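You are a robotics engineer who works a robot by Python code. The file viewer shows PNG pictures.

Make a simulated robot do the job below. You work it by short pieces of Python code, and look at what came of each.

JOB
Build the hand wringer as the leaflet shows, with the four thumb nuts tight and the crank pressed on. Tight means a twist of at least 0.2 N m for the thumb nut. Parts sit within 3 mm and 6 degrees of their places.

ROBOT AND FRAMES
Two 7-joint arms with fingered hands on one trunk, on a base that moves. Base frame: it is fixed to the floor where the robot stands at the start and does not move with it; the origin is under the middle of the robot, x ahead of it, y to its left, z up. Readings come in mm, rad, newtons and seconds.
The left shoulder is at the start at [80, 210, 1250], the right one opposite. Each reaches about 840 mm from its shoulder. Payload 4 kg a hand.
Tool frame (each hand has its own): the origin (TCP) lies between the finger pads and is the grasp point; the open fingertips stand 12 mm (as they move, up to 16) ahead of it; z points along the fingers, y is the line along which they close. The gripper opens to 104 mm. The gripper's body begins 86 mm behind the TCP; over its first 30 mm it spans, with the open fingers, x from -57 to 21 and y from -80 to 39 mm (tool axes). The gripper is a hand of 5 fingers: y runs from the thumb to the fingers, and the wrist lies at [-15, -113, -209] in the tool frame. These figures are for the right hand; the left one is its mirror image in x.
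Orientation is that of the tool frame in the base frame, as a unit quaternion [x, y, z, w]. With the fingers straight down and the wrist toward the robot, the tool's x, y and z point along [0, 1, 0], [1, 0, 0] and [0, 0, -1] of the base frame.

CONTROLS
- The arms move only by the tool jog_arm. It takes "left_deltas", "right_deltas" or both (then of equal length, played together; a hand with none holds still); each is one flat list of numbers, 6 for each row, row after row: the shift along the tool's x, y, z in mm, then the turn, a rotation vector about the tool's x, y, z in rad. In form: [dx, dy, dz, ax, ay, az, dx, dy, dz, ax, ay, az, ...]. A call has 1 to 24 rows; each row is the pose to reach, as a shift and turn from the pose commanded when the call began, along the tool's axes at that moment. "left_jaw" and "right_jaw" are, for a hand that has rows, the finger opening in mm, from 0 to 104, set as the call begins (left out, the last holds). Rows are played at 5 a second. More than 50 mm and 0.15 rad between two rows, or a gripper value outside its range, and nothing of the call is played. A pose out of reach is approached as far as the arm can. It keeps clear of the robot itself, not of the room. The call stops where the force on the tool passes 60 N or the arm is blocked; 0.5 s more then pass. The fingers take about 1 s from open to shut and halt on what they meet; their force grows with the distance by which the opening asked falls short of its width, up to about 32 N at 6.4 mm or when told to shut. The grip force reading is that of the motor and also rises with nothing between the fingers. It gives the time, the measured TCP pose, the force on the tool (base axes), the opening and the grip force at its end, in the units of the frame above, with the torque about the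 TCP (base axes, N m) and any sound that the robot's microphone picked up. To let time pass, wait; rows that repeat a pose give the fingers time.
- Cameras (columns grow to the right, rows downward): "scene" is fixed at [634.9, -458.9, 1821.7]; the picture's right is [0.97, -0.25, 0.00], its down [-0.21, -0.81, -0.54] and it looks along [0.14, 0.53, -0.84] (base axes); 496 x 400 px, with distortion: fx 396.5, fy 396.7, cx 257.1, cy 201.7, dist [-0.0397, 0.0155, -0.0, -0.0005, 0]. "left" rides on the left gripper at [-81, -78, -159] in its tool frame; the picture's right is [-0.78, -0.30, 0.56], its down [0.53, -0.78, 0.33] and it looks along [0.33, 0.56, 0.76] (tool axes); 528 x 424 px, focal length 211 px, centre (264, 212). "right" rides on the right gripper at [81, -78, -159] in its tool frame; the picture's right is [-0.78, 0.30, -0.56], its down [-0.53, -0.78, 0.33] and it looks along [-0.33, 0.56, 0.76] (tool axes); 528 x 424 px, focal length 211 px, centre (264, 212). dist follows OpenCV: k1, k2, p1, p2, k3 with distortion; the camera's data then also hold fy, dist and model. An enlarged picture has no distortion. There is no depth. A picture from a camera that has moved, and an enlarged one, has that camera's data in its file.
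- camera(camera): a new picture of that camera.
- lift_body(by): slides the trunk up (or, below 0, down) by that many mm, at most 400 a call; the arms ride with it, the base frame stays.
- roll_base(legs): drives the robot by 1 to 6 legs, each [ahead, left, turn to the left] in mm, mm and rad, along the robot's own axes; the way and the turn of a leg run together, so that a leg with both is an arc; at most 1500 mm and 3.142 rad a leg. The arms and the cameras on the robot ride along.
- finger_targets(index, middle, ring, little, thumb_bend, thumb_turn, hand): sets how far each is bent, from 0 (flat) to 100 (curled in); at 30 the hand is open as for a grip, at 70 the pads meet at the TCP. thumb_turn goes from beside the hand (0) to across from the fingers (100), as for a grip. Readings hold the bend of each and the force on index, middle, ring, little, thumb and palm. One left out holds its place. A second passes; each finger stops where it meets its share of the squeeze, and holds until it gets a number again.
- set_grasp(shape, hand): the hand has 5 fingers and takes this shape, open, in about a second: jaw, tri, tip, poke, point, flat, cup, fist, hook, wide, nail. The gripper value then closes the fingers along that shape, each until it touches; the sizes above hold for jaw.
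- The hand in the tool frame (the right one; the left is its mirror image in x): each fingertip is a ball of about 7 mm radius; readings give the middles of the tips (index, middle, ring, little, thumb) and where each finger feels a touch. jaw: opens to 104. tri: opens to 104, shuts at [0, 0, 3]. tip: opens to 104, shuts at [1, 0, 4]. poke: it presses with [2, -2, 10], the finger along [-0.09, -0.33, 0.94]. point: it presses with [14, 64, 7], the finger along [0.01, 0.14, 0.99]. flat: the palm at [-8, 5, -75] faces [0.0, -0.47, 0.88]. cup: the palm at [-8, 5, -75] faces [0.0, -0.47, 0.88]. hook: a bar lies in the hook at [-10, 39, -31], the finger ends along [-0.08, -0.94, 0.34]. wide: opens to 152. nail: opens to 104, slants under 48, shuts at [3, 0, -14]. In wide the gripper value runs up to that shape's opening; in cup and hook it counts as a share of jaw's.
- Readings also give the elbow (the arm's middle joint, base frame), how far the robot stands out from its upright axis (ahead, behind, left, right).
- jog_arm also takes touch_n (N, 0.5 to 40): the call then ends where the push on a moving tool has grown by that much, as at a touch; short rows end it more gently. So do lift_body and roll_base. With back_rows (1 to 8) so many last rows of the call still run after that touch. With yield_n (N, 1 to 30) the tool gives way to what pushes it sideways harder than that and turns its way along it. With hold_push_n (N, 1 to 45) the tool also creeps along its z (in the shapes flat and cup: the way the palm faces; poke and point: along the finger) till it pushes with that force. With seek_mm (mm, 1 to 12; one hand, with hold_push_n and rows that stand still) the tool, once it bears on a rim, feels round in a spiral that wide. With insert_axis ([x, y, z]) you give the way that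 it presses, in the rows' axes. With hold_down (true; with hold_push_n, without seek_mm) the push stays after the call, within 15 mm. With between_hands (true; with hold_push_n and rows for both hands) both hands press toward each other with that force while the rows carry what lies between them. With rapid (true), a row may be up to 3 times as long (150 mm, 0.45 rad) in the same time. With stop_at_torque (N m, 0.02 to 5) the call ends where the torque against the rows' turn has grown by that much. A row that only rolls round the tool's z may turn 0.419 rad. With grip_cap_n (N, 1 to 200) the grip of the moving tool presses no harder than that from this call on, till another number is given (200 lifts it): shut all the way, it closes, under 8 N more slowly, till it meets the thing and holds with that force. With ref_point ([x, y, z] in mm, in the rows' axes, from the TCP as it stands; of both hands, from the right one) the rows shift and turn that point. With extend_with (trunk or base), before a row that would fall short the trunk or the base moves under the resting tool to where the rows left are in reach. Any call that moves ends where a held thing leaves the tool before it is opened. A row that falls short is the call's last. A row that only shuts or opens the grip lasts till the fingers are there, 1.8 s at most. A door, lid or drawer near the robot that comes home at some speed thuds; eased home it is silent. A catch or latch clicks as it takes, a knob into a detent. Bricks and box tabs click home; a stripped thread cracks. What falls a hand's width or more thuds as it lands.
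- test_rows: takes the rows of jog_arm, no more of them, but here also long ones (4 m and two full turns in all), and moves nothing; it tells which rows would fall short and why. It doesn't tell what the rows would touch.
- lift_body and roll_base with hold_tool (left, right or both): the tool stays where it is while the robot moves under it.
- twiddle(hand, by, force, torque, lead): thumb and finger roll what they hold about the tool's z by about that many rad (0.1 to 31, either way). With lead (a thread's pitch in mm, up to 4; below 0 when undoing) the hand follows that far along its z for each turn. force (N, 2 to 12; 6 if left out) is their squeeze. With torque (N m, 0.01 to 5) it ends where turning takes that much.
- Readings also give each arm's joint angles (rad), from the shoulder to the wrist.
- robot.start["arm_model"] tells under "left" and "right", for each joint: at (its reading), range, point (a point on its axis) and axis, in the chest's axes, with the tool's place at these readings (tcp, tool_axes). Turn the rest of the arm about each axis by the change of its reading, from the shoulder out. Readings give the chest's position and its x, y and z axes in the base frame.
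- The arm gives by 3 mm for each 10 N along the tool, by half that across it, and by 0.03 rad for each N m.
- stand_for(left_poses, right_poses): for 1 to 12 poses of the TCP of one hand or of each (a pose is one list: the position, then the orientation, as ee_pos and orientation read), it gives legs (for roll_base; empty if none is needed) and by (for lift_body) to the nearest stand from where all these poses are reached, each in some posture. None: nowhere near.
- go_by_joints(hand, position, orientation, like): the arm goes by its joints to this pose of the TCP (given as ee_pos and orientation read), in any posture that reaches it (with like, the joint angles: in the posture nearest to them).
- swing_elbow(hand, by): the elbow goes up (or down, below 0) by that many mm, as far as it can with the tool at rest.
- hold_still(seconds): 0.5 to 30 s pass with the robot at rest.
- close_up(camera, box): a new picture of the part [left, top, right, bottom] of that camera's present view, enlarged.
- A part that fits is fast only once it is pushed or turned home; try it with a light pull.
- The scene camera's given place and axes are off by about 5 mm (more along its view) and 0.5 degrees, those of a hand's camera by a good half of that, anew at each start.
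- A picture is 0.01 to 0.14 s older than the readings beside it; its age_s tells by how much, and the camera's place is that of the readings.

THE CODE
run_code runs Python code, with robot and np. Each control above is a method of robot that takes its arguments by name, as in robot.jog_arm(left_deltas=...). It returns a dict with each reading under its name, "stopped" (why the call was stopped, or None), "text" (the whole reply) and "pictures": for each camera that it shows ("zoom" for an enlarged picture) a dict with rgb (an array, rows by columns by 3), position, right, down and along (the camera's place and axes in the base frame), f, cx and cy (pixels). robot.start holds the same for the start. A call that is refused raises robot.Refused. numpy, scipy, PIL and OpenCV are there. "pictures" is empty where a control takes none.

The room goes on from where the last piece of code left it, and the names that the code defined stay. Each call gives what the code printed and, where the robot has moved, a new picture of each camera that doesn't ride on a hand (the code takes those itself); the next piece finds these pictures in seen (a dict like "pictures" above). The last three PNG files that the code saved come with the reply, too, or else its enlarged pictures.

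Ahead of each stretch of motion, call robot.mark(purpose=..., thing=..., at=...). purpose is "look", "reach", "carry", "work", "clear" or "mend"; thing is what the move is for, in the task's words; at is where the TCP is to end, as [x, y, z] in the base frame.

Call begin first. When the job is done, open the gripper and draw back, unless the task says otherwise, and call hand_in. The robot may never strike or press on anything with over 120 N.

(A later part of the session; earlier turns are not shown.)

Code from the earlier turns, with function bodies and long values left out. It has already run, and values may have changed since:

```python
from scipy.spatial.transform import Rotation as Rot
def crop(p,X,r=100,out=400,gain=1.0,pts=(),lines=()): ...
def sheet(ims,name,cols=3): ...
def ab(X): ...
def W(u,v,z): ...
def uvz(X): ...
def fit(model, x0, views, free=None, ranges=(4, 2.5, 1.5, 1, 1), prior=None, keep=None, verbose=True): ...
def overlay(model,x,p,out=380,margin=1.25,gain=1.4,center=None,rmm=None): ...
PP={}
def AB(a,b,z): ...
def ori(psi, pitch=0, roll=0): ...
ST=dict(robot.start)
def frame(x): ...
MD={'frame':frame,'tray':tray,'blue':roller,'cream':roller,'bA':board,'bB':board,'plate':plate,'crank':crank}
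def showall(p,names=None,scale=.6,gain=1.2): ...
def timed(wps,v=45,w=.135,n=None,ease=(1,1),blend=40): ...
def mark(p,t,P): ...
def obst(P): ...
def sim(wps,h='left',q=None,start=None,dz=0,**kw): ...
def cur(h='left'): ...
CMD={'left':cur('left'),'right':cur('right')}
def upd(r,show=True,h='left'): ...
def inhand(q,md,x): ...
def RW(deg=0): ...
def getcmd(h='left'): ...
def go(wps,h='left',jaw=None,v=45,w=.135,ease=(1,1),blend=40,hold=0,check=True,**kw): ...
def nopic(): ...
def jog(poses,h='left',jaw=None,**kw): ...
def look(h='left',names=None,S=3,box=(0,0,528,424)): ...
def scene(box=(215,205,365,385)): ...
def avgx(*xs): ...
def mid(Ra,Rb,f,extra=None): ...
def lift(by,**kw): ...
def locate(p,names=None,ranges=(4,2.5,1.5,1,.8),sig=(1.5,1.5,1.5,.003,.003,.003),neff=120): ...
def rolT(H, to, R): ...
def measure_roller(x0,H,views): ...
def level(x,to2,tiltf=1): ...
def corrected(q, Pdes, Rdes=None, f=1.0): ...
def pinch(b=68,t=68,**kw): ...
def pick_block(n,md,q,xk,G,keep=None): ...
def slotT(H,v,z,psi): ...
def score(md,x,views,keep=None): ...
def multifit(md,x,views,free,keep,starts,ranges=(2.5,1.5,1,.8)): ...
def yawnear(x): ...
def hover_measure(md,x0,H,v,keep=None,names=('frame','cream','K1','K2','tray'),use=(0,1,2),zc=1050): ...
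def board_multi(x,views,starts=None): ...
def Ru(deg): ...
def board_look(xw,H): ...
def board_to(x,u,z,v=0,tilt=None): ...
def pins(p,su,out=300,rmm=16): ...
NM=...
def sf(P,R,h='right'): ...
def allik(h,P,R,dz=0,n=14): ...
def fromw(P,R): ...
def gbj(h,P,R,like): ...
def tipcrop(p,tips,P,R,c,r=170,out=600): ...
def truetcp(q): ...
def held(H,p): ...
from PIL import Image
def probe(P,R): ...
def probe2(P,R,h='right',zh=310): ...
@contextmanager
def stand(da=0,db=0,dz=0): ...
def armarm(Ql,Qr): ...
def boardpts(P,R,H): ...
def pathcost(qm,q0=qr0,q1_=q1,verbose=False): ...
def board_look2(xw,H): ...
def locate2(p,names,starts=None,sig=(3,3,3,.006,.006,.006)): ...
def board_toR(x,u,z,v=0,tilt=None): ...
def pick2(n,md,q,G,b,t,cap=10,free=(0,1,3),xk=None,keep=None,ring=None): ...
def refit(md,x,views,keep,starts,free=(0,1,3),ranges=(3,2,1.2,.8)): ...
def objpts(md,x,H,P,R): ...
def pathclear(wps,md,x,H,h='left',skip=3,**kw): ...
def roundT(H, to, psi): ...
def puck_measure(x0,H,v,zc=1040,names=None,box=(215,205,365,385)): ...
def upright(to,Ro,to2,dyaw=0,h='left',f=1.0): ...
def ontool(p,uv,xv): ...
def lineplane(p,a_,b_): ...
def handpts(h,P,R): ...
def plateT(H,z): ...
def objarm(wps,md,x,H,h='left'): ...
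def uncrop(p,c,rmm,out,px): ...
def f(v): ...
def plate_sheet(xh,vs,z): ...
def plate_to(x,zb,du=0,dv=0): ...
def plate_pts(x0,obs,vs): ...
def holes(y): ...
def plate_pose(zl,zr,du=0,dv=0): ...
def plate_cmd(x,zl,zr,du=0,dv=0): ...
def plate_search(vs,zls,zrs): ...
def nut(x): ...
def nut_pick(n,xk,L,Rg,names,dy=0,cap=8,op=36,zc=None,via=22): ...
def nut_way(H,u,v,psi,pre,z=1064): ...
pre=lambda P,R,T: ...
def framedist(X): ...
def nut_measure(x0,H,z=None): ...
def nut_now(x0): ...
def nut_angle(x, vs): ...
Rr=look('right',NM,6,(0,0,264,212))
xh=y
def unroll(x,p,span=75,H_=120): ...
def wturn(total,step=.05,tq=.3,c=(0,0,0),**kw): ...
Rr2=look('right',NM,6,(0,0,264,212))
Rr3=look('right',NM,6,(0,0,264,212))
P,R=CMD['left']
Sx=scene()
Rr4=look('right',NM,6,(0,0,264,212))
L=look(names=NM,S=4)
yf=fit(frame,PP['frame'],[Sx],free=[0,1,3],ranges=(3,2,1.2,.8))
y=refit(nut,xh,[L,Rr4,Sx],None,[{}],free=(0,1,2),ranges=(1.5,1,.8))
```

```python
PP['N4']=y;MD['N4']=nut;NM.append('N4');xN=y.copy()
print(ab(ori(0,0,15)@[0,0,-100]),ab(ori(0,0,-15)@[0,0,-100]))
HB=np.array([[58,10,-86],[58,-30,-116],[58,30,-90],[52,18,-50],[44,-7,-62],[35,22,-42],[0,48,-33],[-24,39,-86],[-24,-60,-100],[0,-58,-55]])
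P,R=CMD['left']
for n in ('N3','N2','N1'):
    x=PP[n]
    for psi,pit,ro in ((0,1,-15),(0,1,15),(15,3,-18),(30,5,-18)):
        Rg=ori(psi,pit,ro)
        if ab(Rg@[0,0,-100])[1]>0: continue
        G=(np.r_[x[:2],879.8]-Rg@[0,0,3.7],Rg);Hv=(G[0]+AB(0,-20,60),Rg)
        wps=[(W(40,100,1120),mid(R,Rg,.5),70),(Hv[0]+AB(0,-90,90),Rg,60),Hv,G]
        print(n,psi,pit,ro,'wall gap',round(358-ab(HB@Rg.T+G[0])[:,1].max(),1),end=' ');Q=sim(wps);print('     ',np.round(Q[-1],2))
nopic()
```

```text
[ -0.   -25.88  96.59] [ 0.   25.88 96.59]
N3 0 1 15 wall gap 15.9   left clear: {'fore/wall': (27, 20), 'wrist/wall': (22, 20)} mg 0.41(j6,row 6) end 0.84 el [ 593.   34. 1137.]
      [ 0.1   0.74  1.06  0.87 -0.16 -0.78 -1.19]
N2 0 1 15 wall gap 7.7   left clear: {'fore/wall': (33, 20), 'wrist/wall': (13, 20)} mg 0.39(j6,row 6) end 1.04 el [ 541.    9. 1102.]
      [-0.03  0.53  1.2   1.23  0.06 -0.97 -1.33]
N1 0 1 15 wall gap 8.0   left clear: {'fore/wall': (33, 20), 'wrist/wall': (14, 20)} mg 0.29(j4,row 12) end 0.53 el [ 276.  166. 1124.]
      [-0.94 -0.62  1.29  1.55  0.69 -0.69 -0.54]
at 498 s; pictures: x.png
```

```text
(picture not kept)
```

```python
def nut_goto(n,Rg,first,jaw=36):
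    x=PP[n];G=(np.r_[x[:2],879.8]-Rg@[0,0,3.7],Rg);Hv=(G[0]+AB(0,-12,48),Rg);P,R=CMD['left']
    wps=first+[(Hv[0]+AB(0,-90,100),Rg,60),Hv]
    print('wall gap',round(358-ab(HB@Rg.T+G[0])[:,1].max(),1));Q=sim(wps+[G])
    if pathclear(wps,None,None,None)<3: print('NOT RUN');return None
    mark('reach','thumb nut',G[0]);r=go(wps,jaw=jaw)
    if r is None: return None
    names=[m for m in PP];L=look(names=names,S=4);Sx=scene((150,100,365,385))
    x0=np.r_[x[:2],868.8,xN[3:6],0,0,xN[8:]];xk=fit(nut,x0,[L,Sx],free=[0,1,2],ranges=(2.5,1.5,1,.7));print(ab(xk[:3]),ST['left_joint angles'])
    sheet([overlay(nut,xk,L,520,1.8),overlay(nut,xk,Sx,520,1.8),crop(L,xk[:3]+[0,0,30],420,700,1.3)],'a.png',2);return L,xk
mark('reach','thumb nut',np.r_[PP['N3'][:2],883])
r=upd(robot.set_grasp(shape='tip',hand='left'));CMD['left']=getcmd('left')
Rg=ori(8,1.5,13);P,R=CMD['left']
L,xk=nut_goto('N3',Rg,[(W(60,80,1125),mid(R,Rg,.5),70)])
```

```text
t 499.0 | ab [ 747.9 -421.9 1097.3] uvz [  28.1 -125.2 1097.3] F [-1.6, -0.1, 0.2] w 91.2 ff [0.0, 0.0, 0.1, 0.0, 0.0, 0.0] el [ 444. -193. 1174.]
wall gap 11.8
  left clear: {'fore/wall': (35, 20), 'wrist/wall': (26, 20)} mg 0.45(j6,row 5) end 0.85 el [ 592.   28. 1137.]
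  path {'hand/plate': (25, 0.0), 'hand/wall': (23, 0.99)}
  left clear: {'wrist/wall': (27, 19)} mg 0.45(j6,row 5) end 1.03 el [ 594.   10. 1139.]
t 504.5 | ab [896.7 293.2 932.7] uvz [131.6 597.8 932.7] F [-0.2, -0.4, 0.9] w 35.0 ff [0.0, 0.1, 0.0, 0.0, 0.1, 0.0] el [ 590.   11. 1142.]
   meas-cmd [1.24 0.52 1.29] mrad [-1.2 -0.4  0.4]
  locate left n 200 inl 0.45   true-meas [-0.76  0.68 -1.8 ] [ 1.7 -2.8  0. ]
fit [816.3, 477.91, 868.21, 12.33, 16.04, 3.2, 0.0, 0.0, 10.72, 7.25] med 0.16
[895.19 305.57 868.21] [-0.021, 0.747, 1.061, 1.061, -0.278, -0.876, -0.92]
at 505 s; pictures: scene, a.png
```

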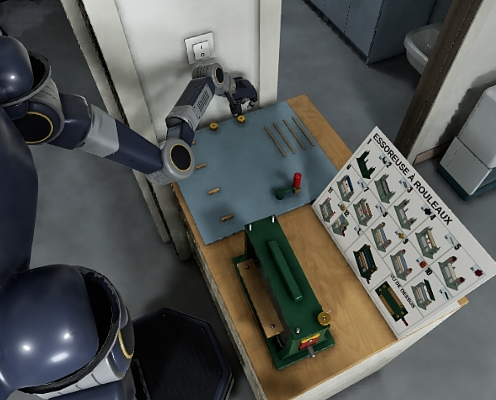

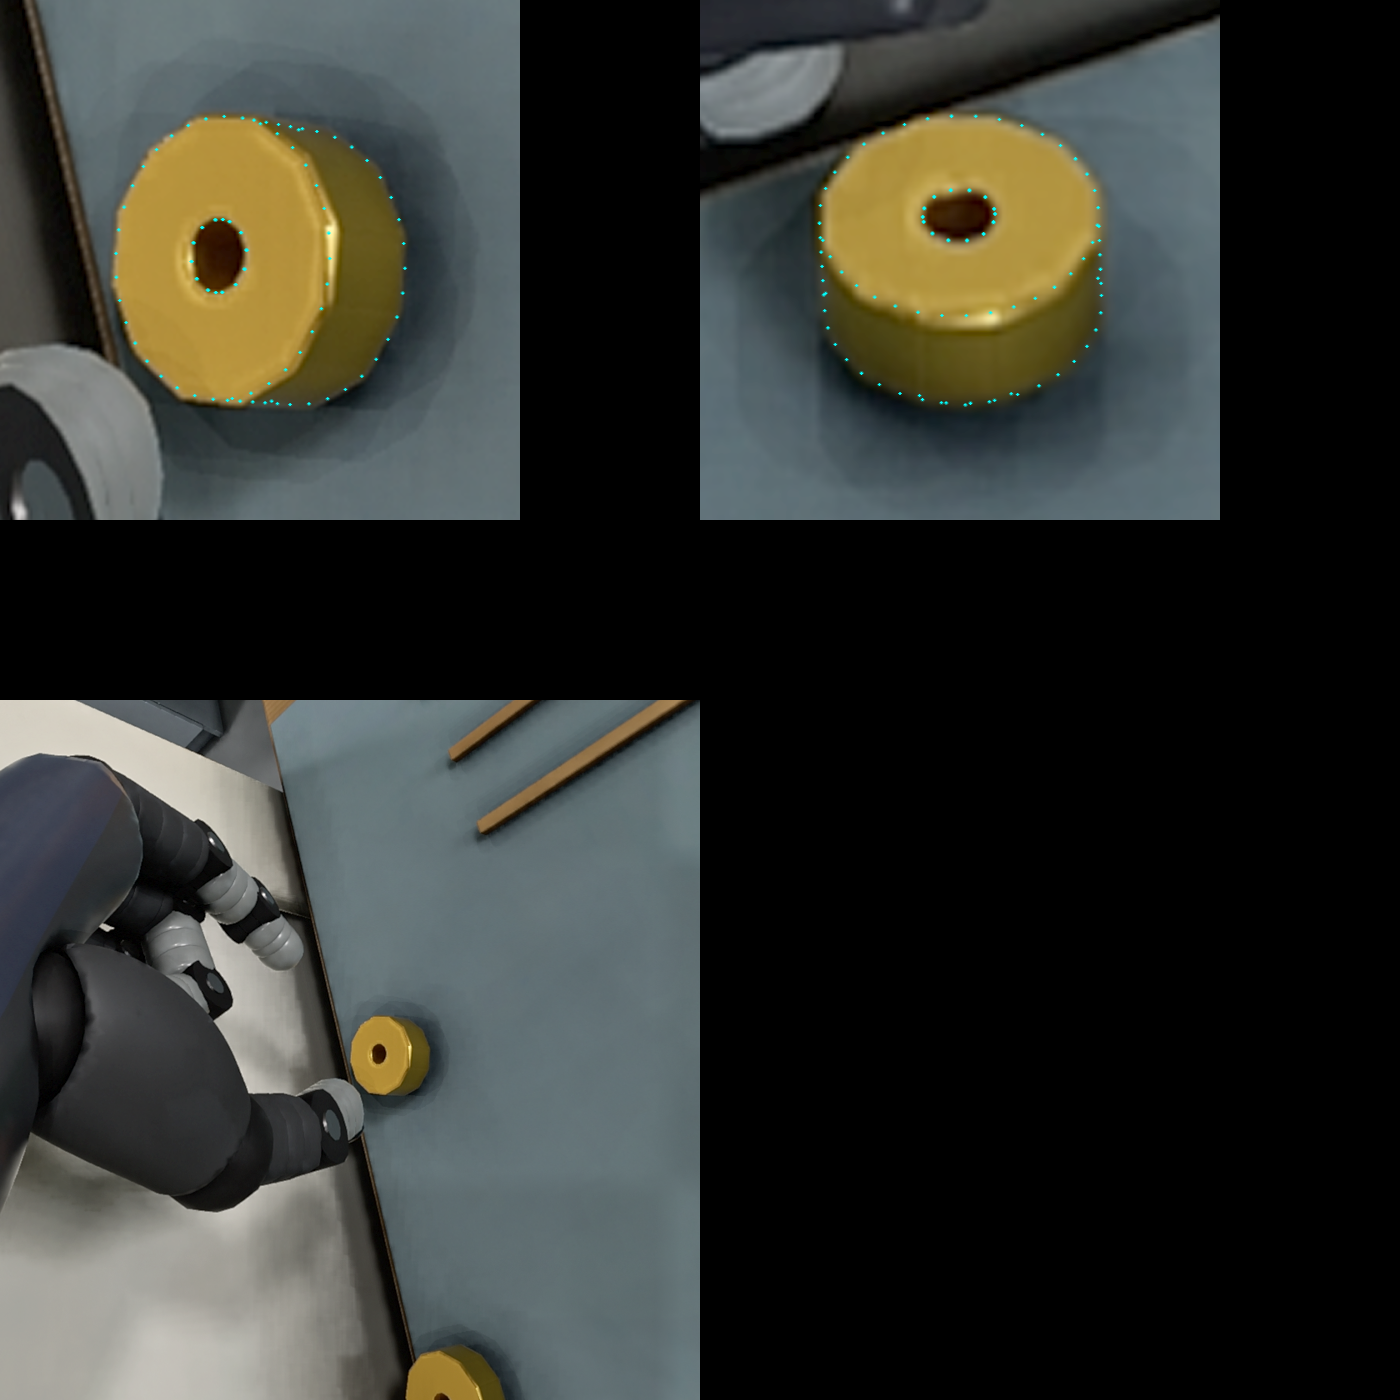

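```python
def nut_pick(n,xk,L,Rg,cap=8,op=36):
    names=list(PP);top=xk[2]+xk[4];zt=top-5.0
    G=(np.r_[xk[:2],zt]-Rg@[0,0,3.7],Rg);Pg=corrected(L,G[0],f=.6)
    r=go([(Pg+[0,0,20],Rg,12),(Pg,Rg)],v=12,check=False,jaw=op,touch_n=3,grip_cap_n=cap)
    if r['stopped']: return None
    L=look(names=names,S=4);x=fit(nut,xk,[L],free=[0,1],ranges=(2.5,1.5,1,.7),verbose=False);H=inhand(L,nut,x)
    c=H[0]+H[1]@[0,0,x[4]-5.3];print('  head centre in tool',c)
    P,R=CMD['left'];d=R@[c[0],c[1]*.5,(c[2]-3.7)*.7]
    ps=[(P+d,R)]*4 if abs(c[0])>.8 or abs(c[2]-3.7)>1.2 else [(P,R)]
    r=jog(ps,jaw=0,grip_cap_n=cap);print('  ',ST['left_fingertips'][0],ST['left_fingertips'][4],ST['left_touch'])
    L=look(names=[m for m in names if m!=n],S=4);x=refit(nut,x,[L],None,[{},{0:1.5},{0:-1.5},{1:1.5},{1:-1.5}],free=(0,1));H=inhand(L,nut,x)
    print('  head centre in tool',H[0]+H[1]@[0,0,x[4]-5.3]);sheet([overlay(nut,x,L,520,1.8),crop(L,truetcp(L)[0],300,700,1.3)],'a.png');return L,x,H
L,xk,H=nut_pick('N3',xk,L,Rg)
pre=lambda P,R,T:[(P+AB(0,-15,50),R,25),(AB(790,130,1060),mid(R,T[1],.5),70)]
for psi in (10,-15,-40):
    wps,T=nut_way(H,-28,125,psi,pre);Q=sim(wps+[(T[0]-[0,0,24],T[1]),(T[0]-[0,0,24],ori(psi))]);print(psi,np.round(Q[-1],2))
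c=pathclear(wps,nut,xk,H)
```

```text
t 507.0 | ab [896.7 303.9 882. ] uvz [130.9 608.5 882. ] F [-0.4, 0.0, 0.2] w 35.0 ff [0.0, 0.0, 0.0, 0.0, 0.0, 0.1] el [ 586.   29. 1136.]
   meas-cmd [ 1.91  0.16 -1.15] mrad [-1.  -0.2 -0.7]
  locate left n 193 inl 0.55   true-meas [-2.03  1.57 -0.39] [-0.1 -1.5  1.5]
  head centre in tool [-0.7   0.06  2.58]
t 508.5 | ab [897.  303.8 882.4] uvz [131.2 608.5 882.4] F [-0.7, -0.3, 0.2] w 17.3 ff [7.6, 0.1, 0.0, 0.1, 7.8, 0.1] el [ 585.   31. 1136.]
   [-1.3, 15.9, 5.0] [0.3, -18.6, 2.8] [[-1.2, 11.2, 5.3], None, None, None, [0.8, -14.2, 2.6]]
  locate left n 96 inl 0.51   true-meas [-1.48  0.51  0.32] [0.3 1.  1.4]
  refit [([0.69], [816.44, 476.97]), ([0.69], [816.44, 476.97])]
  head centre in tool [-0.76 -0.59  3.69]
  left clear: {'fore/wall': (38, 0), 'wrist/wall': (31, 0)} mg 0.25(j1,row 18) end 0.25 el [ 373.  -74. 1085.]
10 [-1.62  0.41  0.98  1.95 -0.76 -1.6   0.52]
  left clear: {'fore/wall': (38, 0), 'wrist/wall': (31, 0)} mg 0.34(j6,row 13) end 0.40 el [ 387.  -38. 1073.]
-15 [-1.47  0.28  0.92  2.04 -0.36 -1.55  0.12]
  left clear: {'fore/wall': (38, 0), 'wrist/wall': (31, 0)} mg 0.32(j6,row 13) end 0.41 el [ 403.  -36. 1073.]
-40 [-1.24  0.28  0.88  2.03  0.02 -1.6  -0.37]
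  path {'hand/upright': (36, 0.98), 'hand/stud': (11, 0.98), 'hand/plate': (23, 0.98), 'hand/wall': (13, 0.0), 'obj/upright': (35, 0.98), 'obj/stud': (7, 0.98), 'obj/plate': (22, 0.98)}
at 508 s; pictures: scene, a.png
```

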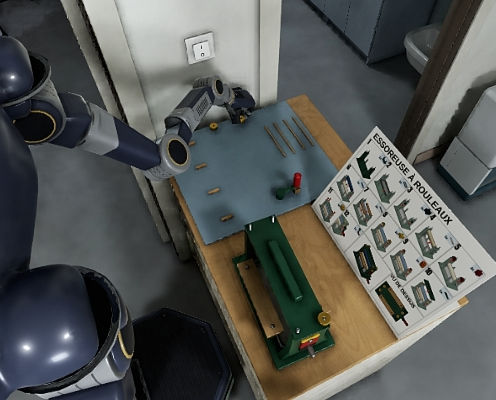

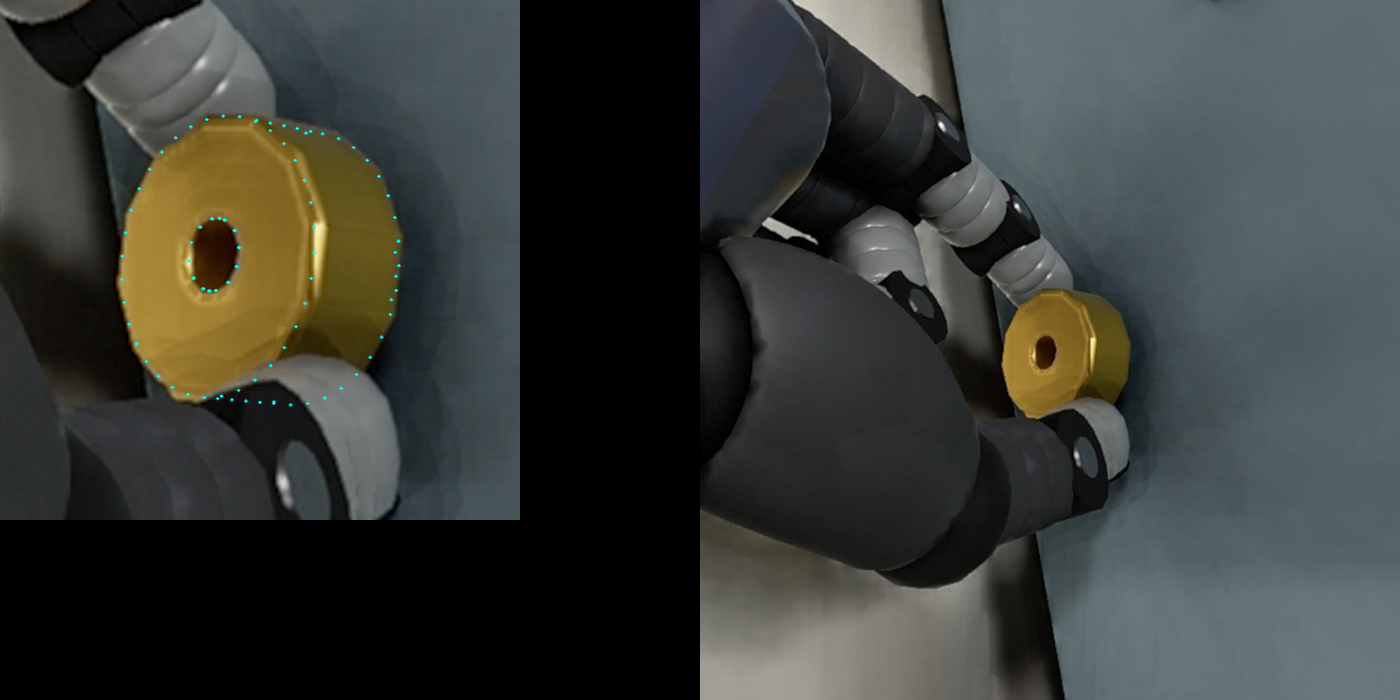

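```python
wps,T=nut_way(H,-28,125,-25,pre)
if pathclear(wps,nut,xk,H)>=4:
    mark('carry','thumb nut',T[0]-[0,0,20]);PP.pop('N3')
    r=go(wps)
    xh,vs,Hn=nut_measure(xk,H)
```

```text
path {'hand/upright': (36, 0.98), 'hand/stud': (11, 0.98), 'hand/plate': (23, 0.98), 'hand/wall': (13, 0.0), 'obj/upright': (35, 0.98), 'obj/stud': (7, 0.98), 'obj/plate': (22, 0.98)}
  left clear: {'wrist/wall': (31, 0)} mg 0.33(j6,row 13) end 0.42 el [ 393.  -49. 1076.]
t 512.1 | ab [ 708.2 -167.3 1077.2] uvz [ -27.6  126.4 1077.2] F [0.4, 0.5, 0.0] w 17.9 ff [7.9, 0.0, 0.1, 0.1, 7.9, 0.0] el [ 386.  -52. 1078.]
   meas-cmd [-0.21  1.63 -1.37] mrad [2.2 1.9 1.1]
  locate left n 1125 inl 0.45   true-meas [0.09 0.19 1.27] [ 2.3 -5.   0.4]
  locate right n 1660 inl 0.47   true-meas [-0.37 -1.43  0.69] [ 2.7 -3.5  1. ]
 predicted [ -27.82  126.88 1063.91] [ 0.26 -0.18]
  refit [([0.62, 0.59, 0.66], [727.18, -22.37, 1064.04, 0.22, -0.63]), ([0.62, 0.59, 0.67], [727.21, -22.38, 1064.04, 0.21, -0.7])]
 measured [ -27.66  126.82 1064.04] axis uv [-0.65 -0.13]
 head in tool [-0.74 -0.5   3.56] axis [12.8  1. ]
at 512 s; pictures: scene, a.png
```

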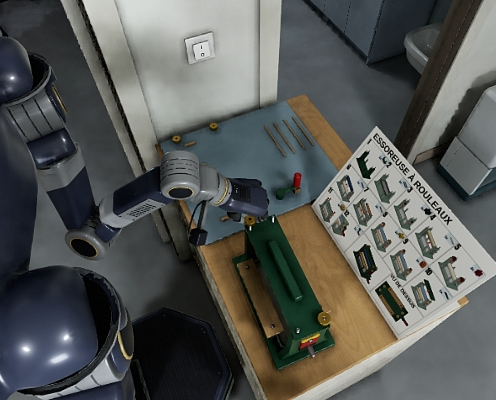

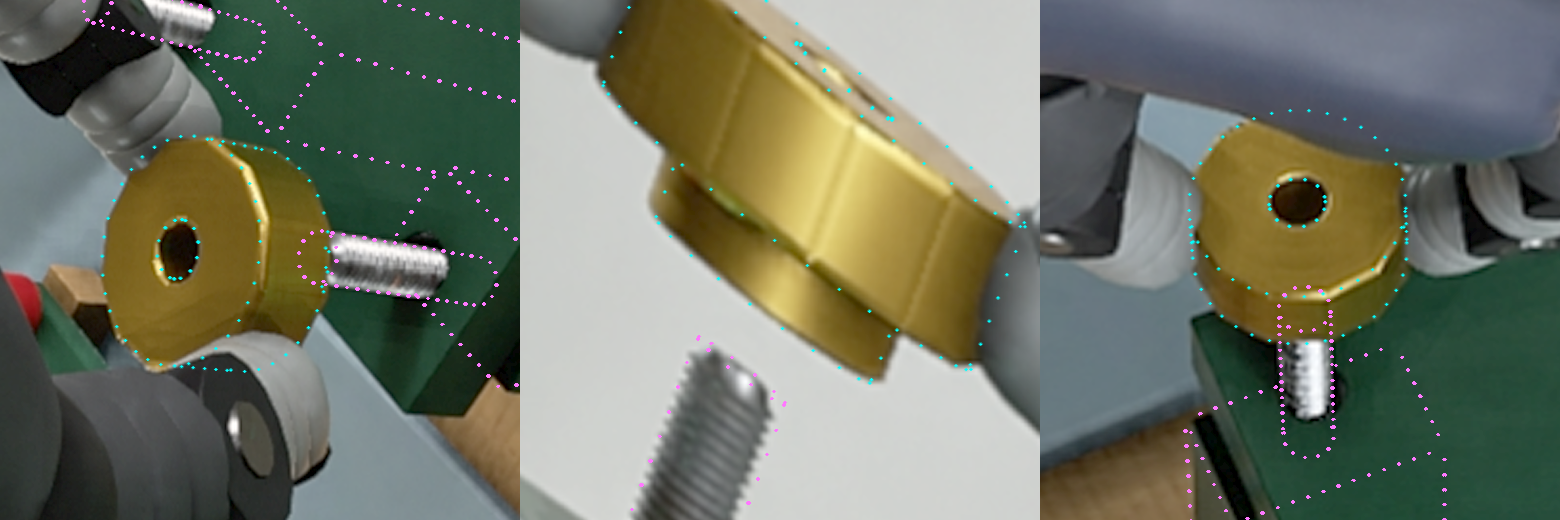

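```python
def nut_on(xh,Hn,u,v):
    for it in range(3):
        _,Ro,to=nut(xh);e=np.linalg.norm(to[:2]-W(u,v,0)[:2]);tl=np.degrees(np.hypot(*Ro[:2,2]))
        if e<.8 and tl<2.5 and to[2]<1066: break
        T,D=upright(to,Ro,W(u,v,1060.5),0,f=1 if tl>1.5 else 0);P,R=CMD['left']
        r=jog([((P+T[0]*2)/3,mid(R,T[1],.67)),T],touch_n=2.5);xh,vs,Hn=nut_measure(xh,Hn)
    _,Ro,to=nut(xh);T,D=upright(to,Ro,W(u,v,to[2]),0,f=0)
    r=jog([(T[0]-[0,0,to[2]-z],T[1]) for z in (1059,1057.5,1056,1054,1051.5,1049,1046.5,1045,1043.8,1042.8)],touch_n=3)
    return nut_measure(xh,Hn)
xh,vs,Hn=nut_on(xh,Hn,-28,125)
```

```text
t 513.0 | ab [ 708.2 -170.1 1075.2] uvz [ -27.3  123.6 1075.2] F [0.0, -0.1, -0.2] w 17.9 ff [7.9, 0.0, 0.0, 0.0, 7.9, 0.0] el [ 388.  -48. 1082.]
  locate left n 1128 inl 0.43   true-meas [-0.39  0.52  0.46] [ 0.5 -5.8 -0.5]
  locate right n 1667 inl 0.47   true-meas [ 1.17 -1.3  -0.08] [ 2.9 -5.5  0.6]
 predicted [ -27.85  124.43 1061.23] [ 0.12 -0.69]
  refit [([0.67, 0.59, 0.69], [727.03, -24.7, 1061.17, 0.16, -0.41]), ([0.67, 0.59, 0.69], [727.03, -24.7, 1061.17, 0.17, -0.4])]
 measured [ -28.13  124.53 1061.17] axis uv [-0.43 -0.1 ]
 head in tool [-0.75 -0.74  3.61] axis [12.83  1.27]
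t 515.2 | ab [ 708.1 -169.  1057.7] uvz [ -27.6  124.7 1057.7] F [-1.1, 0.5, 1.0] w 19.4 ff [6.3, 0.0, 0.0, 0.0, 8.8, 0.0] el [ 383.  -29. 1075.]
  locate left n 1082 inl 0.48   true-meas [-0.16 -0.11  0.29] [-1.2 -5.4 -0.4]
  locate right n 1672 inl 0.48   true-meas [ 1.03 -1.4  -0.06] [ 3.3 -3.6  1. ]
 predicted [ -28.25  124.93 1043.5 ] [ 0.06 -0.39]
  refit [([0.64, 0.63, 0.68], [726.74, -24.96, 1044.14, -0.14, 0.14]), ([0.64, 0.63, 0.68], [726.78, -24.97, 1044.14, -0.17, 0.02])]
 measured [ -28.45  124.32 1044.14] axis uv [0.16 0.12]
 head in tool [-1.16 -0.59  2.85] axis [13.13  1.74]
at 515 s; pictures: scene, a.png
```

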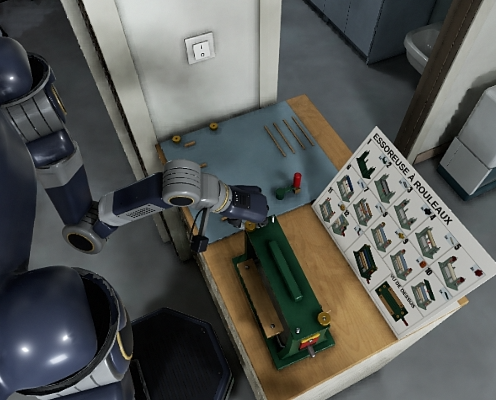

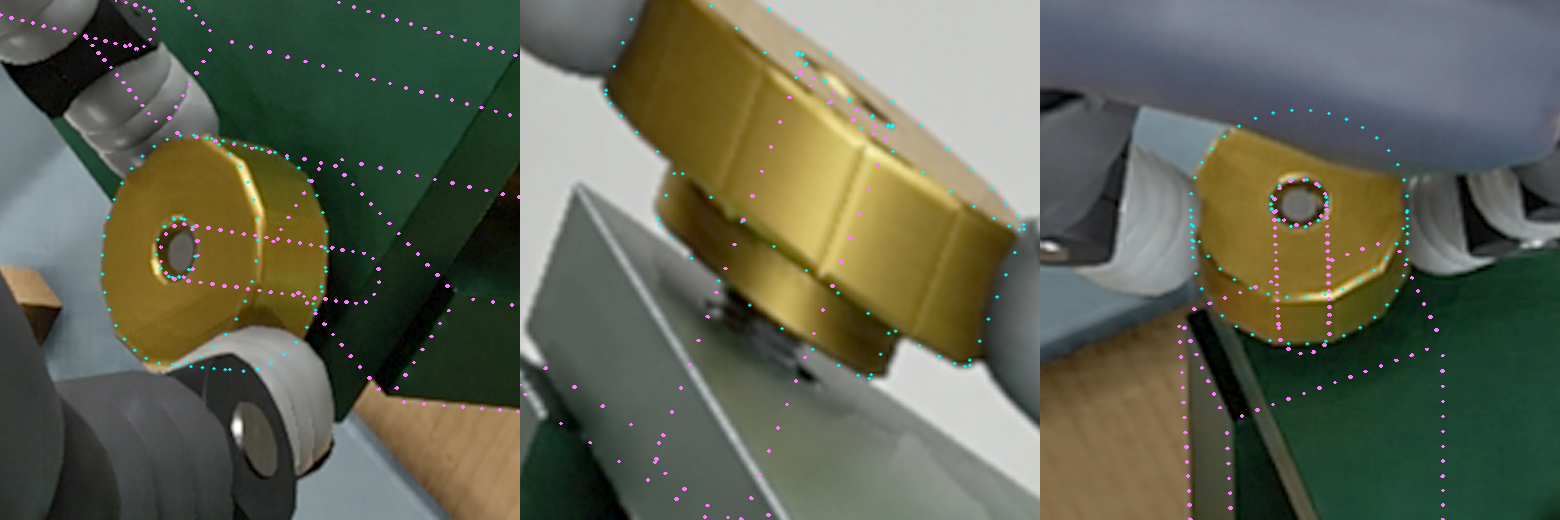

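```python
def nut_upright(xh,vs,psi,z=1057.6):
    Pt,Rt=truetcp(vs[0]);P,R=CMD['left'];Rn=ori(psi,0);Pn=np.r_[xh[:2],z]-(Pt-P)*.6
    mark('work','thumb nut',Pn)
    r=jog([(P,R),((3*P+Pn)/4,mid(R,Rn,.2)),((P+Pn)/2,mid(R,Rn,.55)),(Pn,mid(R,Rn,.85)),(Pn,Rn)],jaw=31)
    L=look(names=NM,S=4);H=inhand(L,nut,xh);c=H[0]+H[1]@[0,0,xh[4]-5.3];print(' head in tool',c,np.degrees(H[1][:2,2]))
    if np.hypot(c[0],c[1]*.6)>1.1: P,R=CMD['left'];jog([(P+R@[c[0],c[1],0]*.8,R)])
nut_upright(xh,vs,-25)
r=robot.twiddle(hand='left',by=12,force=10,torque=.3,lead=1.0);upd(r);CMD['left']=getcmd('left')
xh,vs,Hn=nut_now(xh)
```

```text
t 517.5 | ab [ 705.7 -170.1 1056.8] uvz [ -29.9  123.5 1056.8] F [-0.3, -1.2, -0.4] w 30.2 ff [0.1, 0.0, 0.1, 0.0, 0.0, 0.0] el [ 388.  -37. 1077.]
  locate left n 1314 inl 0.42   true-meas [ 1.08  0.41 -0.33] [-1.4 -4.5 -1.4]
 head in tool [0.66 0.1  1.54] [0.22 0.18]
t 559.8 | ab [ 706.8 -170.4 1054.4] uvz [ -28.7  123.2 1054.4] F [0.5, -0.7, 0.2] w 28.6 ff [0.0, 0.0, 0.1, 0.0, 0.1, 0.0] el [ 389.  -34. 1074.]
  > fingers rolled: 12.008
  > strokes: 20
  locate right n 1675 inl 0.46   true-meas [ 1.05 -1.32 -0.1 ] [ 3.  -5.4  0.5]
  locate left n 1299 inl 0.39   true-meas [0.48 1.21 0.36] [-3.  -2.3 -1.4]
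  refit [([0.61, 0.59, 0.7], [726.98, -24.83, 1041.36, -0.12, -0.09]), ([0.61, 0.58, 0.7], [726.97, -24.82, 1041.37, -0.12, -0.1])]
 measured [ -28.19  124.42 1041.36] axis uv [-0.07  0.13]
 head in tool [ 0.   -0.15  2.71] axis [ 0.18 -0.15]
at 560 s; pictures: scene, a.png
```

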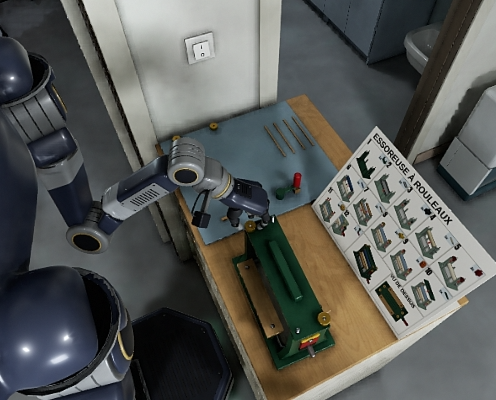

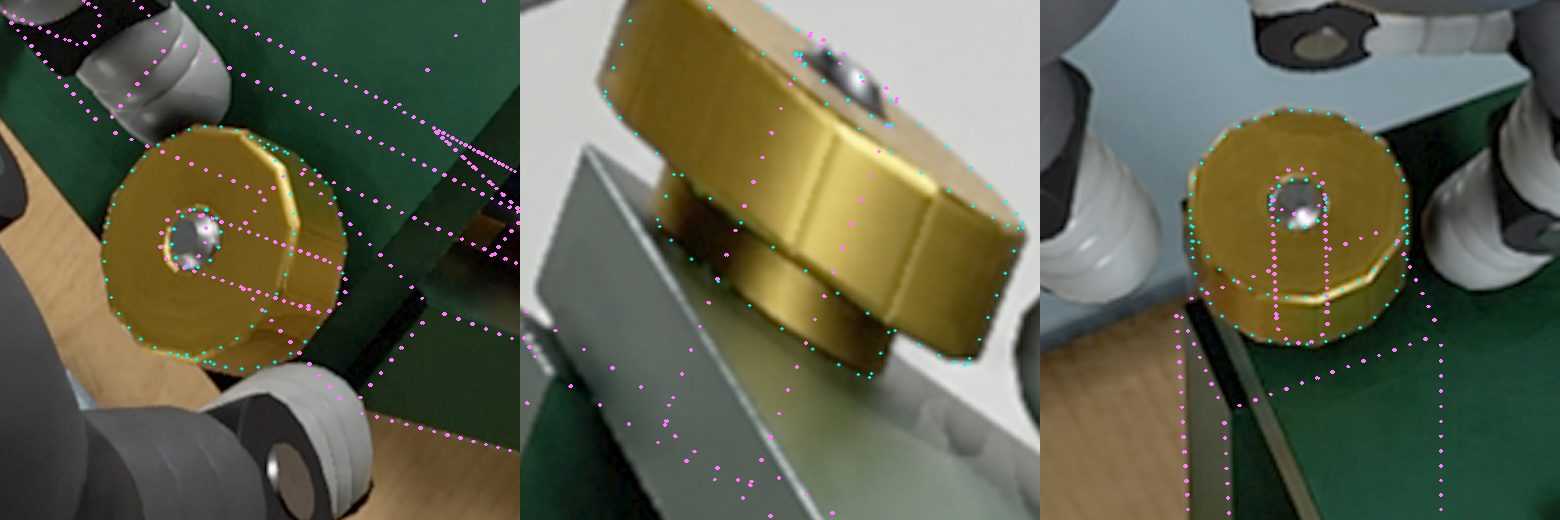

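```python
PP['N3']=xh.copy();MD['N3']=nut;NM.append('N3')
P,R=CMD['left'];Rg=ori(8,1.5,19)
L,xk=nut_goto('N2',Rg,[(P+[0,0,45],R,22)])
L,xk,H=nut_pick('N2',xk,L,Rg)
pre=lambda P,R,T:[(P+AB(0,-18,50),R,25),(AB(750,130,1075),mid(R,T[1],.3),70),(W(-20,40,1120),mid(R,T[1],.8),60)]
for psi in (-15,-40):
    wps,T=nut_way(H,-28,-125,psi,pre);Q=sim(wps+[(T[0]-[0,0,24],T[1]),(T[0]-[0,0,24],ori(psi))]);print(psi,np.round(Q[-1],2))
c=pathclear(wps,nut,xk,H)
```

```text
wall gap 10.4
  left clear: {'wrist/wall': (33, 15)} mg 0.30(j6,row 1) end 1.19 el [ 514.   -1. 1090.]
  path {'hand/upright': (17, 0.0), 'hand/stud': (8, 0.0), 'hand/blue': (39, 0.0), 'hand/plate': (4, 0.0), 'hand/N3': (0, 0.0), 'hand/wall': (21, 0.98)}
NOT RUN
Traceback (most recent call last):
  File "code190", line 3, in <module>
    L,xk=nut_goto('N2',Rg,[(P+[0,0,45],R,22)])
    ^^^^
TypeError: cannot unpack non-iterable NoneType object
at 560 s; pictures: none, as the robot has not moved
```

```python
def pathclear(wps,md,x,H,h='left',skip=0,**kw):
    ps=timed([CMD[h]]+wps,v=8,w=.04);out={};P0=CMD[h][0]
    for j,(P,R) in enumerate(ps):
        if np.linalg.norm(P[:2]-P0[:2])<.5 and P[2]-P0[2]<skip and j<len(ps)/2: continue
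        sets={'hand':(handpts(h,P,R),9)}
        if md is not None: sets['obj']=(objpts(md,x,H,P,R),0)
        for nm,(X,rad) in sets.items():
            d=framedist(X);A=ab(X);d['crankh']=(np.hypot(np.hypot(A[:,0]-925,A[:,1]+20),np.maximum(A[:,2]-939,0))-11).min() if 'crank' in PP and PP['crank'][2]<900 else 999
            o=obst(X);d['leaflet']=o['leaflet'].min();d['wall']=o['wall'].min()
            for k,v in d.items():
                if v-rad<out.get(nm+'/'+k,(1e9,))[0]: out[nm+'/'+k]=(round(float(v-rad)),round(j/len(ps),2))
    print('  path',{k:v for k,v in out.items() if v[0]<40});return min(v[0] for v in out.values())
def nut_goto(n,Rg,first,jaw=36):
    x=PP[n];G=(np.r_[x[:2],879.8]-Rg@[0,0,3.7],Rg);Hv=(G[0]+AB(0,-12,48),Rg);P,R=CMD['left']
    wps=first+[(Hv[0]+AB(0,-90,100),Rg,60),Hv]
    print('wall gap',round(358-ab(HB@Rg.T+G[0])[:,1].max(),1));Q=sim(wps+[G])
    if pathclear(wps,None,None,None,skip=18)<3: print('NOT RUN');return None
    mark('reach','thumb nut',G[0]);r=go(wps,jaw=jaw)
    if r is None: return None
    names=[m for m in PP];L=look(names=names,S=4);Sx=scene((150,100,365,385))
    x0=np.r_[x[:2],868.8,xN[3:6],0,0,xN[8:]];xk=fit(nut,x0,[L,Sx],free=[0,1,2],ranges=(2.5,1.5,1,.7));print(ab(xk[:3]),ST['left_joint angles'])
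    sheet([overlay(nut,xk,L,520,1.8),overlay(nut,xk,Sx,520,1.8),crop(L,xk[:3]+[0,0,30],420,700,1.3)],'b.png');return L,xk
L,xk=nut_goto('N2',Rg,[(P+[0,0,50],R,24)])
L,xk,H=nut_pick('N2',xk,L,Rg)
pre=lambda P,R,T:[(P+AB(0,-18,50),R,25),(AB(750,130,1075),mid(R,T[1],.3),70),(W(-20,40,1120),mid(R,T[1],.8),60)]
for psi in (-15,-40):
    wps,T=nut_way(H,-28,-125,psi,pre);Q=sim(wps+[(T[0]-[0,0,24],T[1]),(T[0]-[0,0,24],ori(psi))]);print(psi,np.round(Q[-1],2))
c=pathclear(wps,nut,xk,H)
```

```text
wall gap 10.4
  left clear: {'wrist/wall': (33, 16)} mg 0.29(j6,row 2) end 1.19 el [ 514.   -1. 1090.]
  path {'hand/upright': (37, 0.04), 'hand/stud': (15, 0.04), 'hand/plate': (24, 0.04), 'hand/N3': (10, 0.04), 'hand/wall': (21, 0.99)}
  left clear: {} mg 0.29(j6,row 2) end 1.05 el [ 514.  -10. 1092.]
t 563.1 | ab [799.2 301.4 931.8] uvz [ 33.8 600.  931.8] F [-0.7, 0.1, 0.0] w 34.0 ff [0.0, 0.1, 0.0, 0.0, 0.0, 0.0] el [ 510.   -8. 1093.]
   meas-cmd [-0.99  0.46  0.49] mrad [-2.8 -0.1  0.5]
  locate left n 172 inl 0.53   true-meas [ 0.94  1.07 -0.13] [2.1 0.  0.6]
fit [721.1, 465.26, 870.18, 12.33, 16.04, 3.2, 0.0, 0.0, 10.72, 7.25] med 0.19
[799.38 312.16 870.18] [-0.197, 0.456, 1.126, 1.435, -0.099, -0.958, -0.967]
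t 565.7 | ab [799.3 309.7 884.9] uvz [ 33.3 608.2 884.9] F [-1.3, 0.1, -0.1] w 34.0 ff [0.0, 0.1, 0.1, 0.0, 0.0, 0.1] el [ 508.   -2. 1094.]
   meas-cmd [ 0.05 -0.37  0.41] mrad [-1.2 -1.2  0.2]
  locate left n 123 inl 0.60   true-meas [-0.02  0.59 -0.43] [-0.5  2.3  0.5]
  head centre in tool [ 0.34 -0.15  3.88]
t 567.2 | ab [799.1 309.5 884.8] uvz [ 33.2 608.  884.8] F [0.2, 0.2, -0.1] w 20.8 ff [6.8, 0.0, 0.0, 0.0, 6.4, 0.0] el [ 508.   -2. 1094.]
   [-0.5, 15.4, 4.6] [-0.3, -18.6, 2.5] [[1.2, 10.6, 3.5], None, None, None, [2.2, -13.9, 2.9]]
  locate left n 27 inl 0.52   true-meas [-0.16  0.95 -0.57] [-0.5  1.5  0.1]
  refit [([0.65], [718.55, 464.82]), ([0.65], [718.56, 464.83])]
  head centre in tool [ 0.92 -2.2   3.76]
  left clear: {'wrist/wall': (42, 0)} mg 0.31(j6,row 14) end 0.38 el [ 400. -174. 1146.]
-15 [-1.49  0.82  0.63  1.24 -0.82 -1.37  0.57]
  left clear: {'wrist/wall': (42, 0)} mg 0.35(j6,row 13) end 0.46 el [ 415. -156. 1131.]
-40 [-1.41  0.74  0.6   1.35 -0.47 -1.32  0.06]
  path {'hand/upright': (36, 0.99), 'hand/stud': (12, 0.99), 'hand/plate': (23, 0.99), 'hand/N4': (26, 0.99), 'hand/wall': (13, 0.0), 'obj/upright': (35, 0.99), 'obj/stud': (7, 0.99), 'obj/plate': (22, 0.99), 'obj/N4': (33, 0.99), 'obj/N3': (37, 0.63), 'obj/wall': (32, 0.0)}
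at 567 s; pictures: scene, a.png
```

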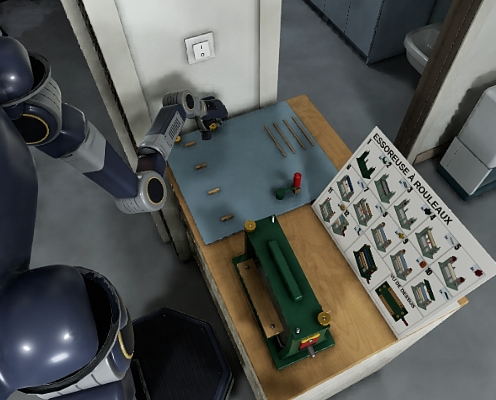

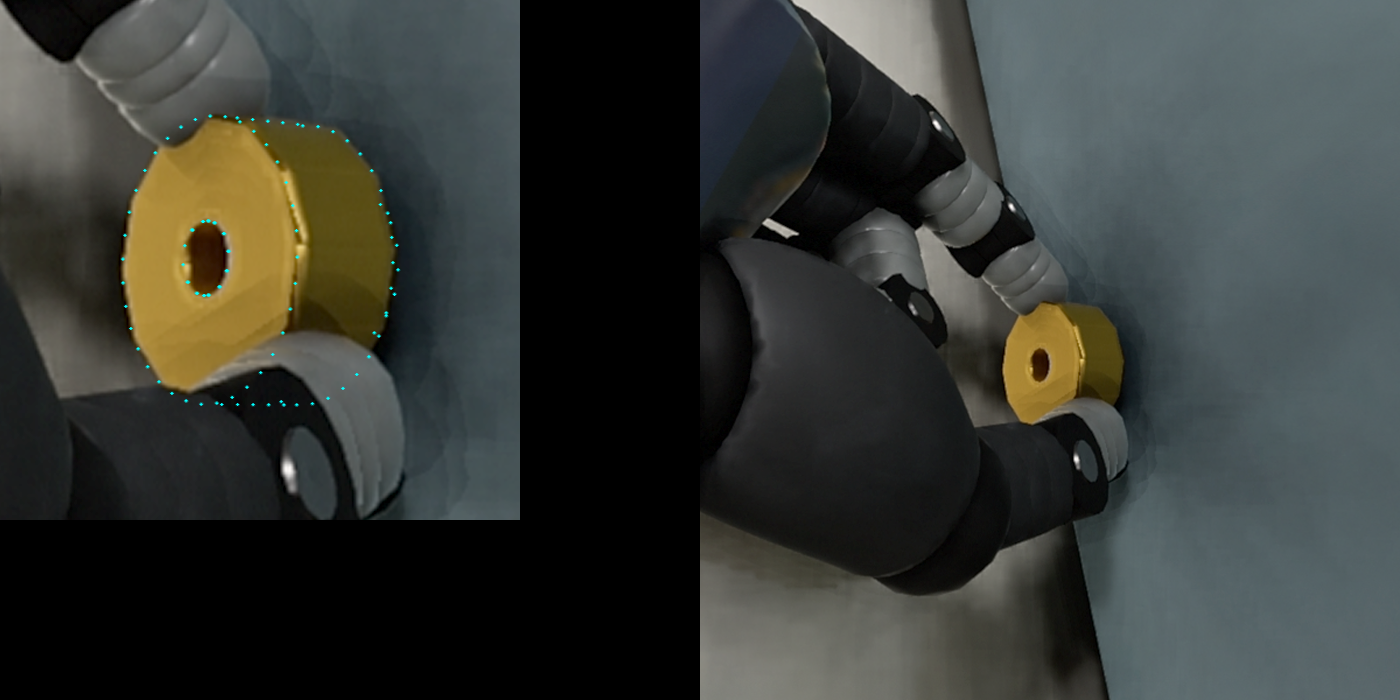

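```python
y=xk.copy();y[2]=868.6
y=refit(nut,y,[L],None,[{},{1:2},{0:-1,1:3},{0:1,1:2}],free=(0,1));Pt,Rt=truetcp(L)
for i in (0,4):
    for nm,p in (('touch',ST['left_touch'][i]),('tip',ST['left_fingertips'][i])):
        d=Pt+Rt@np.array(p)-y[:3];print(i,nm,'tool-xy',np.round((ori(8).T@d)[:2],1),'r %.1f below top %.1f'%(np.hypot(*d[:2]),y[4]-d[2]))
Sx=scene((150,100,365,385));sheet([overlay(nut,y,L,520,1.8),overlay(nut,y,Sx,520,2.5),overlay(nut,xk,Sx,520,2.5)],'a.png')
```

```text
refit [([0.66], [718.97, 466.71]), ([0.66], [718.97, 466.71])]
0 touch tool-xy [-1.5 11.8] r 11.8 below top 3.1
0 tip tool-xy [-2.7 16.6] r 16.8 below top 4.5
4 touch tool-xy [ -0.7 -12.8] r 12.8 below top 2.8
4 tip tool-xy [ -3.2 -17.4] r 17.7 below top 3.3
at 567 s; pictures: a.png
```

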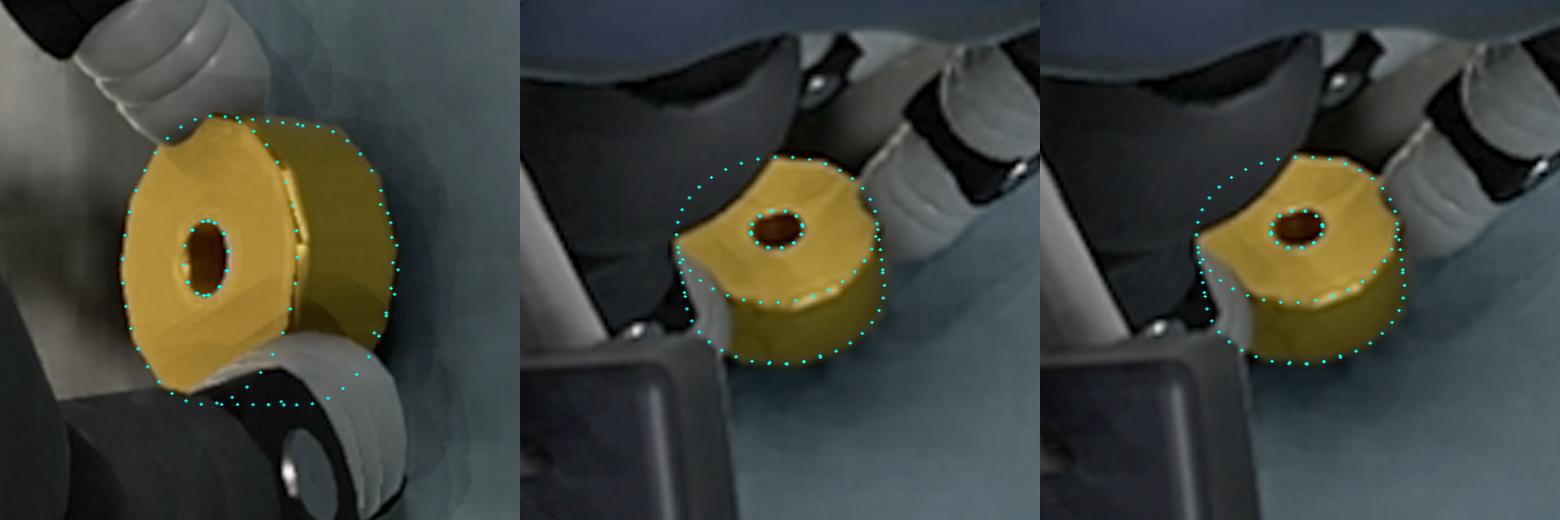

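```python
P,R=CMD['left'];d=ori(8)@[2.9,0,0]+[0,0,-1.6]
mark('mend','thumb nut',P+d)
jog([(P,R),(P+d*.4,R),(P+d,R)],jaw=31)
r=jog([(P+d,R)],jaw=0,grip_cap_n=8)
L=look(names=[m for m in PP if m!='N2'],S=4)
y=refit(nut,y,[L],None,[{},{1:1.5},{0:-1.5},{0:1.5},{1:-1.5}],free=(0,1));Pt,Rt=truetcp(L)
for i in (0,4):
    for nm,p in (('touch',ST['left_touch'][i]),('tip',ST['left_fingertips'][i])):
        d_=Pt+Rt@np.array(p)-y[:3];print(i,nm,'tool-xy',np.round((ori(8).T@d_)[:2],1),'r %.1f below top %.1f'%(np.hypot(*d_[:2]),y[4]-d_[2]))
xk=y;H=inhand(L,nut,xk);sheet([overlay(nut,y,L,520,1.8)],'a.png')
```

```text
t 568.9 | ab [799.8 315.5 882.4] uvz [ 33.4 614.  882.4] F [0.2, 0.7, 0.0] w 31.3 ff [0.0, 0.0, 0.0, 0.0, 0.1, 0.0] el [ 509.   -0. 1094.]
t 570.2 | ab [799.6 315.4 882.4] uvz [ 33.3 613.9 882.4] F [-0.6, 0.5, -0.7] w 22.4 ff [6.7, 0.1, 0.0, 0.0, 6.7, 0.0] el [ 509.   -0. 1094.]
  locate left n 25 inl 0.56   true-meas [ 0.16 -1.84  0.79] [ 1.3  1.9 -0.5]
  refit [([0.74], [719.68, 466.61]), ([0.74], [719.69, 466.61])]
0 touch tool-xy [ 1.4 12.2] r 12.3 below top 5.0
0 tip tool-xy [ 1.2 17.1] r 17.2 below top 4.9
4 touch tool-xy [ -0.6 -13.2] r 13.2 below top 3.7
4 tip tool-xy [  1.5 -19. ] r 19.1 below top 4.1
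at 570 s; pictures: scene, a.png
```

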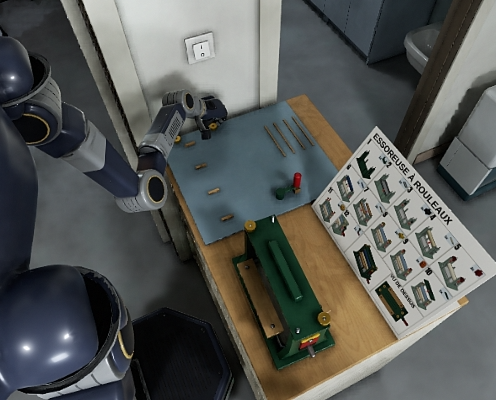

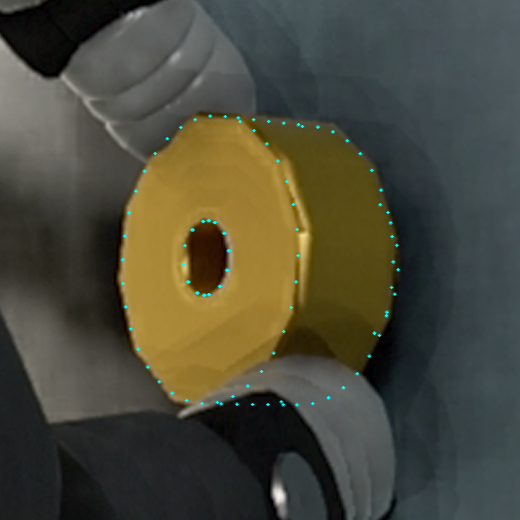

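```python
wps,T=nut_way(H,-28,-125,-40,pre)
if pathclear(wps,nut,xk,H)>=4:
    mark('carry','thumb nut',T[0]-[0,0,20]);PP.pop('N2')
    r=go(wps)
    xh,vs,Hn=nut_measure(xk,H)
```

```text
path {'hand/upright': (37, 0.99), 'hand/stud': (12, 0.99), 'hand/plate': (25, 0.99), 'hand/N4': (26, 0.99), 'hand/wall': (10, 0.0), 'obj/upright': (35, 0.99), 'obj/stud': (7, 0.99), 'obj/plate': (22, 0.99), 'obj/N4': (33, 0.99), 'obj/N3': (36, 0.63), 'obj/wall': (31, 0.0)}
  left clear: {} mg 0.35(j6,row 13) end 0.43 el [ 412. -167. 1140.]
t 575.1 | ab [ 691.4 -418.3 1080.4] uvz [ -28.5 -125.1 1080.4] F [0.1, -0.3, 0.2] w 22.2 ff [6.8, 0.1, 0.1, 0.0, 6.8, 0.0] el [ 415. -164. 1143.]
   meas-cmd [-1.33  0.66  1.76] mrad [-3.8  4.8  5. ]
  locate left n 1422 inl 0.44   true-meas [0.99 0.62 1.07] [ 0.3 -5.5 -5.1]
  locate right n 1710 inl 0.48   true-meas [ 1.16 -1.18 -0.16] [ 3.3 -3.4  0.9]
 predicted [ -28.15 -123.74 1066.83] [-0.2  -0.04]
  refit [([0.68, 0.64, 0.05], [761.87, -270.96, 1066.9, 0.3, -1.3]), ([0.62, 0.64, 0.07], [761.22, -270.89, 1066.91, 0.62, 0.06])]
 measured [ -27.44 -124.18 1066.9 ] axis uv [-1.33 -0.12]
 head in tool [-1.03 -0.56  3.64] axis [17.69  0.6 ]
at 575 s; pictures: scene, a.png
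```

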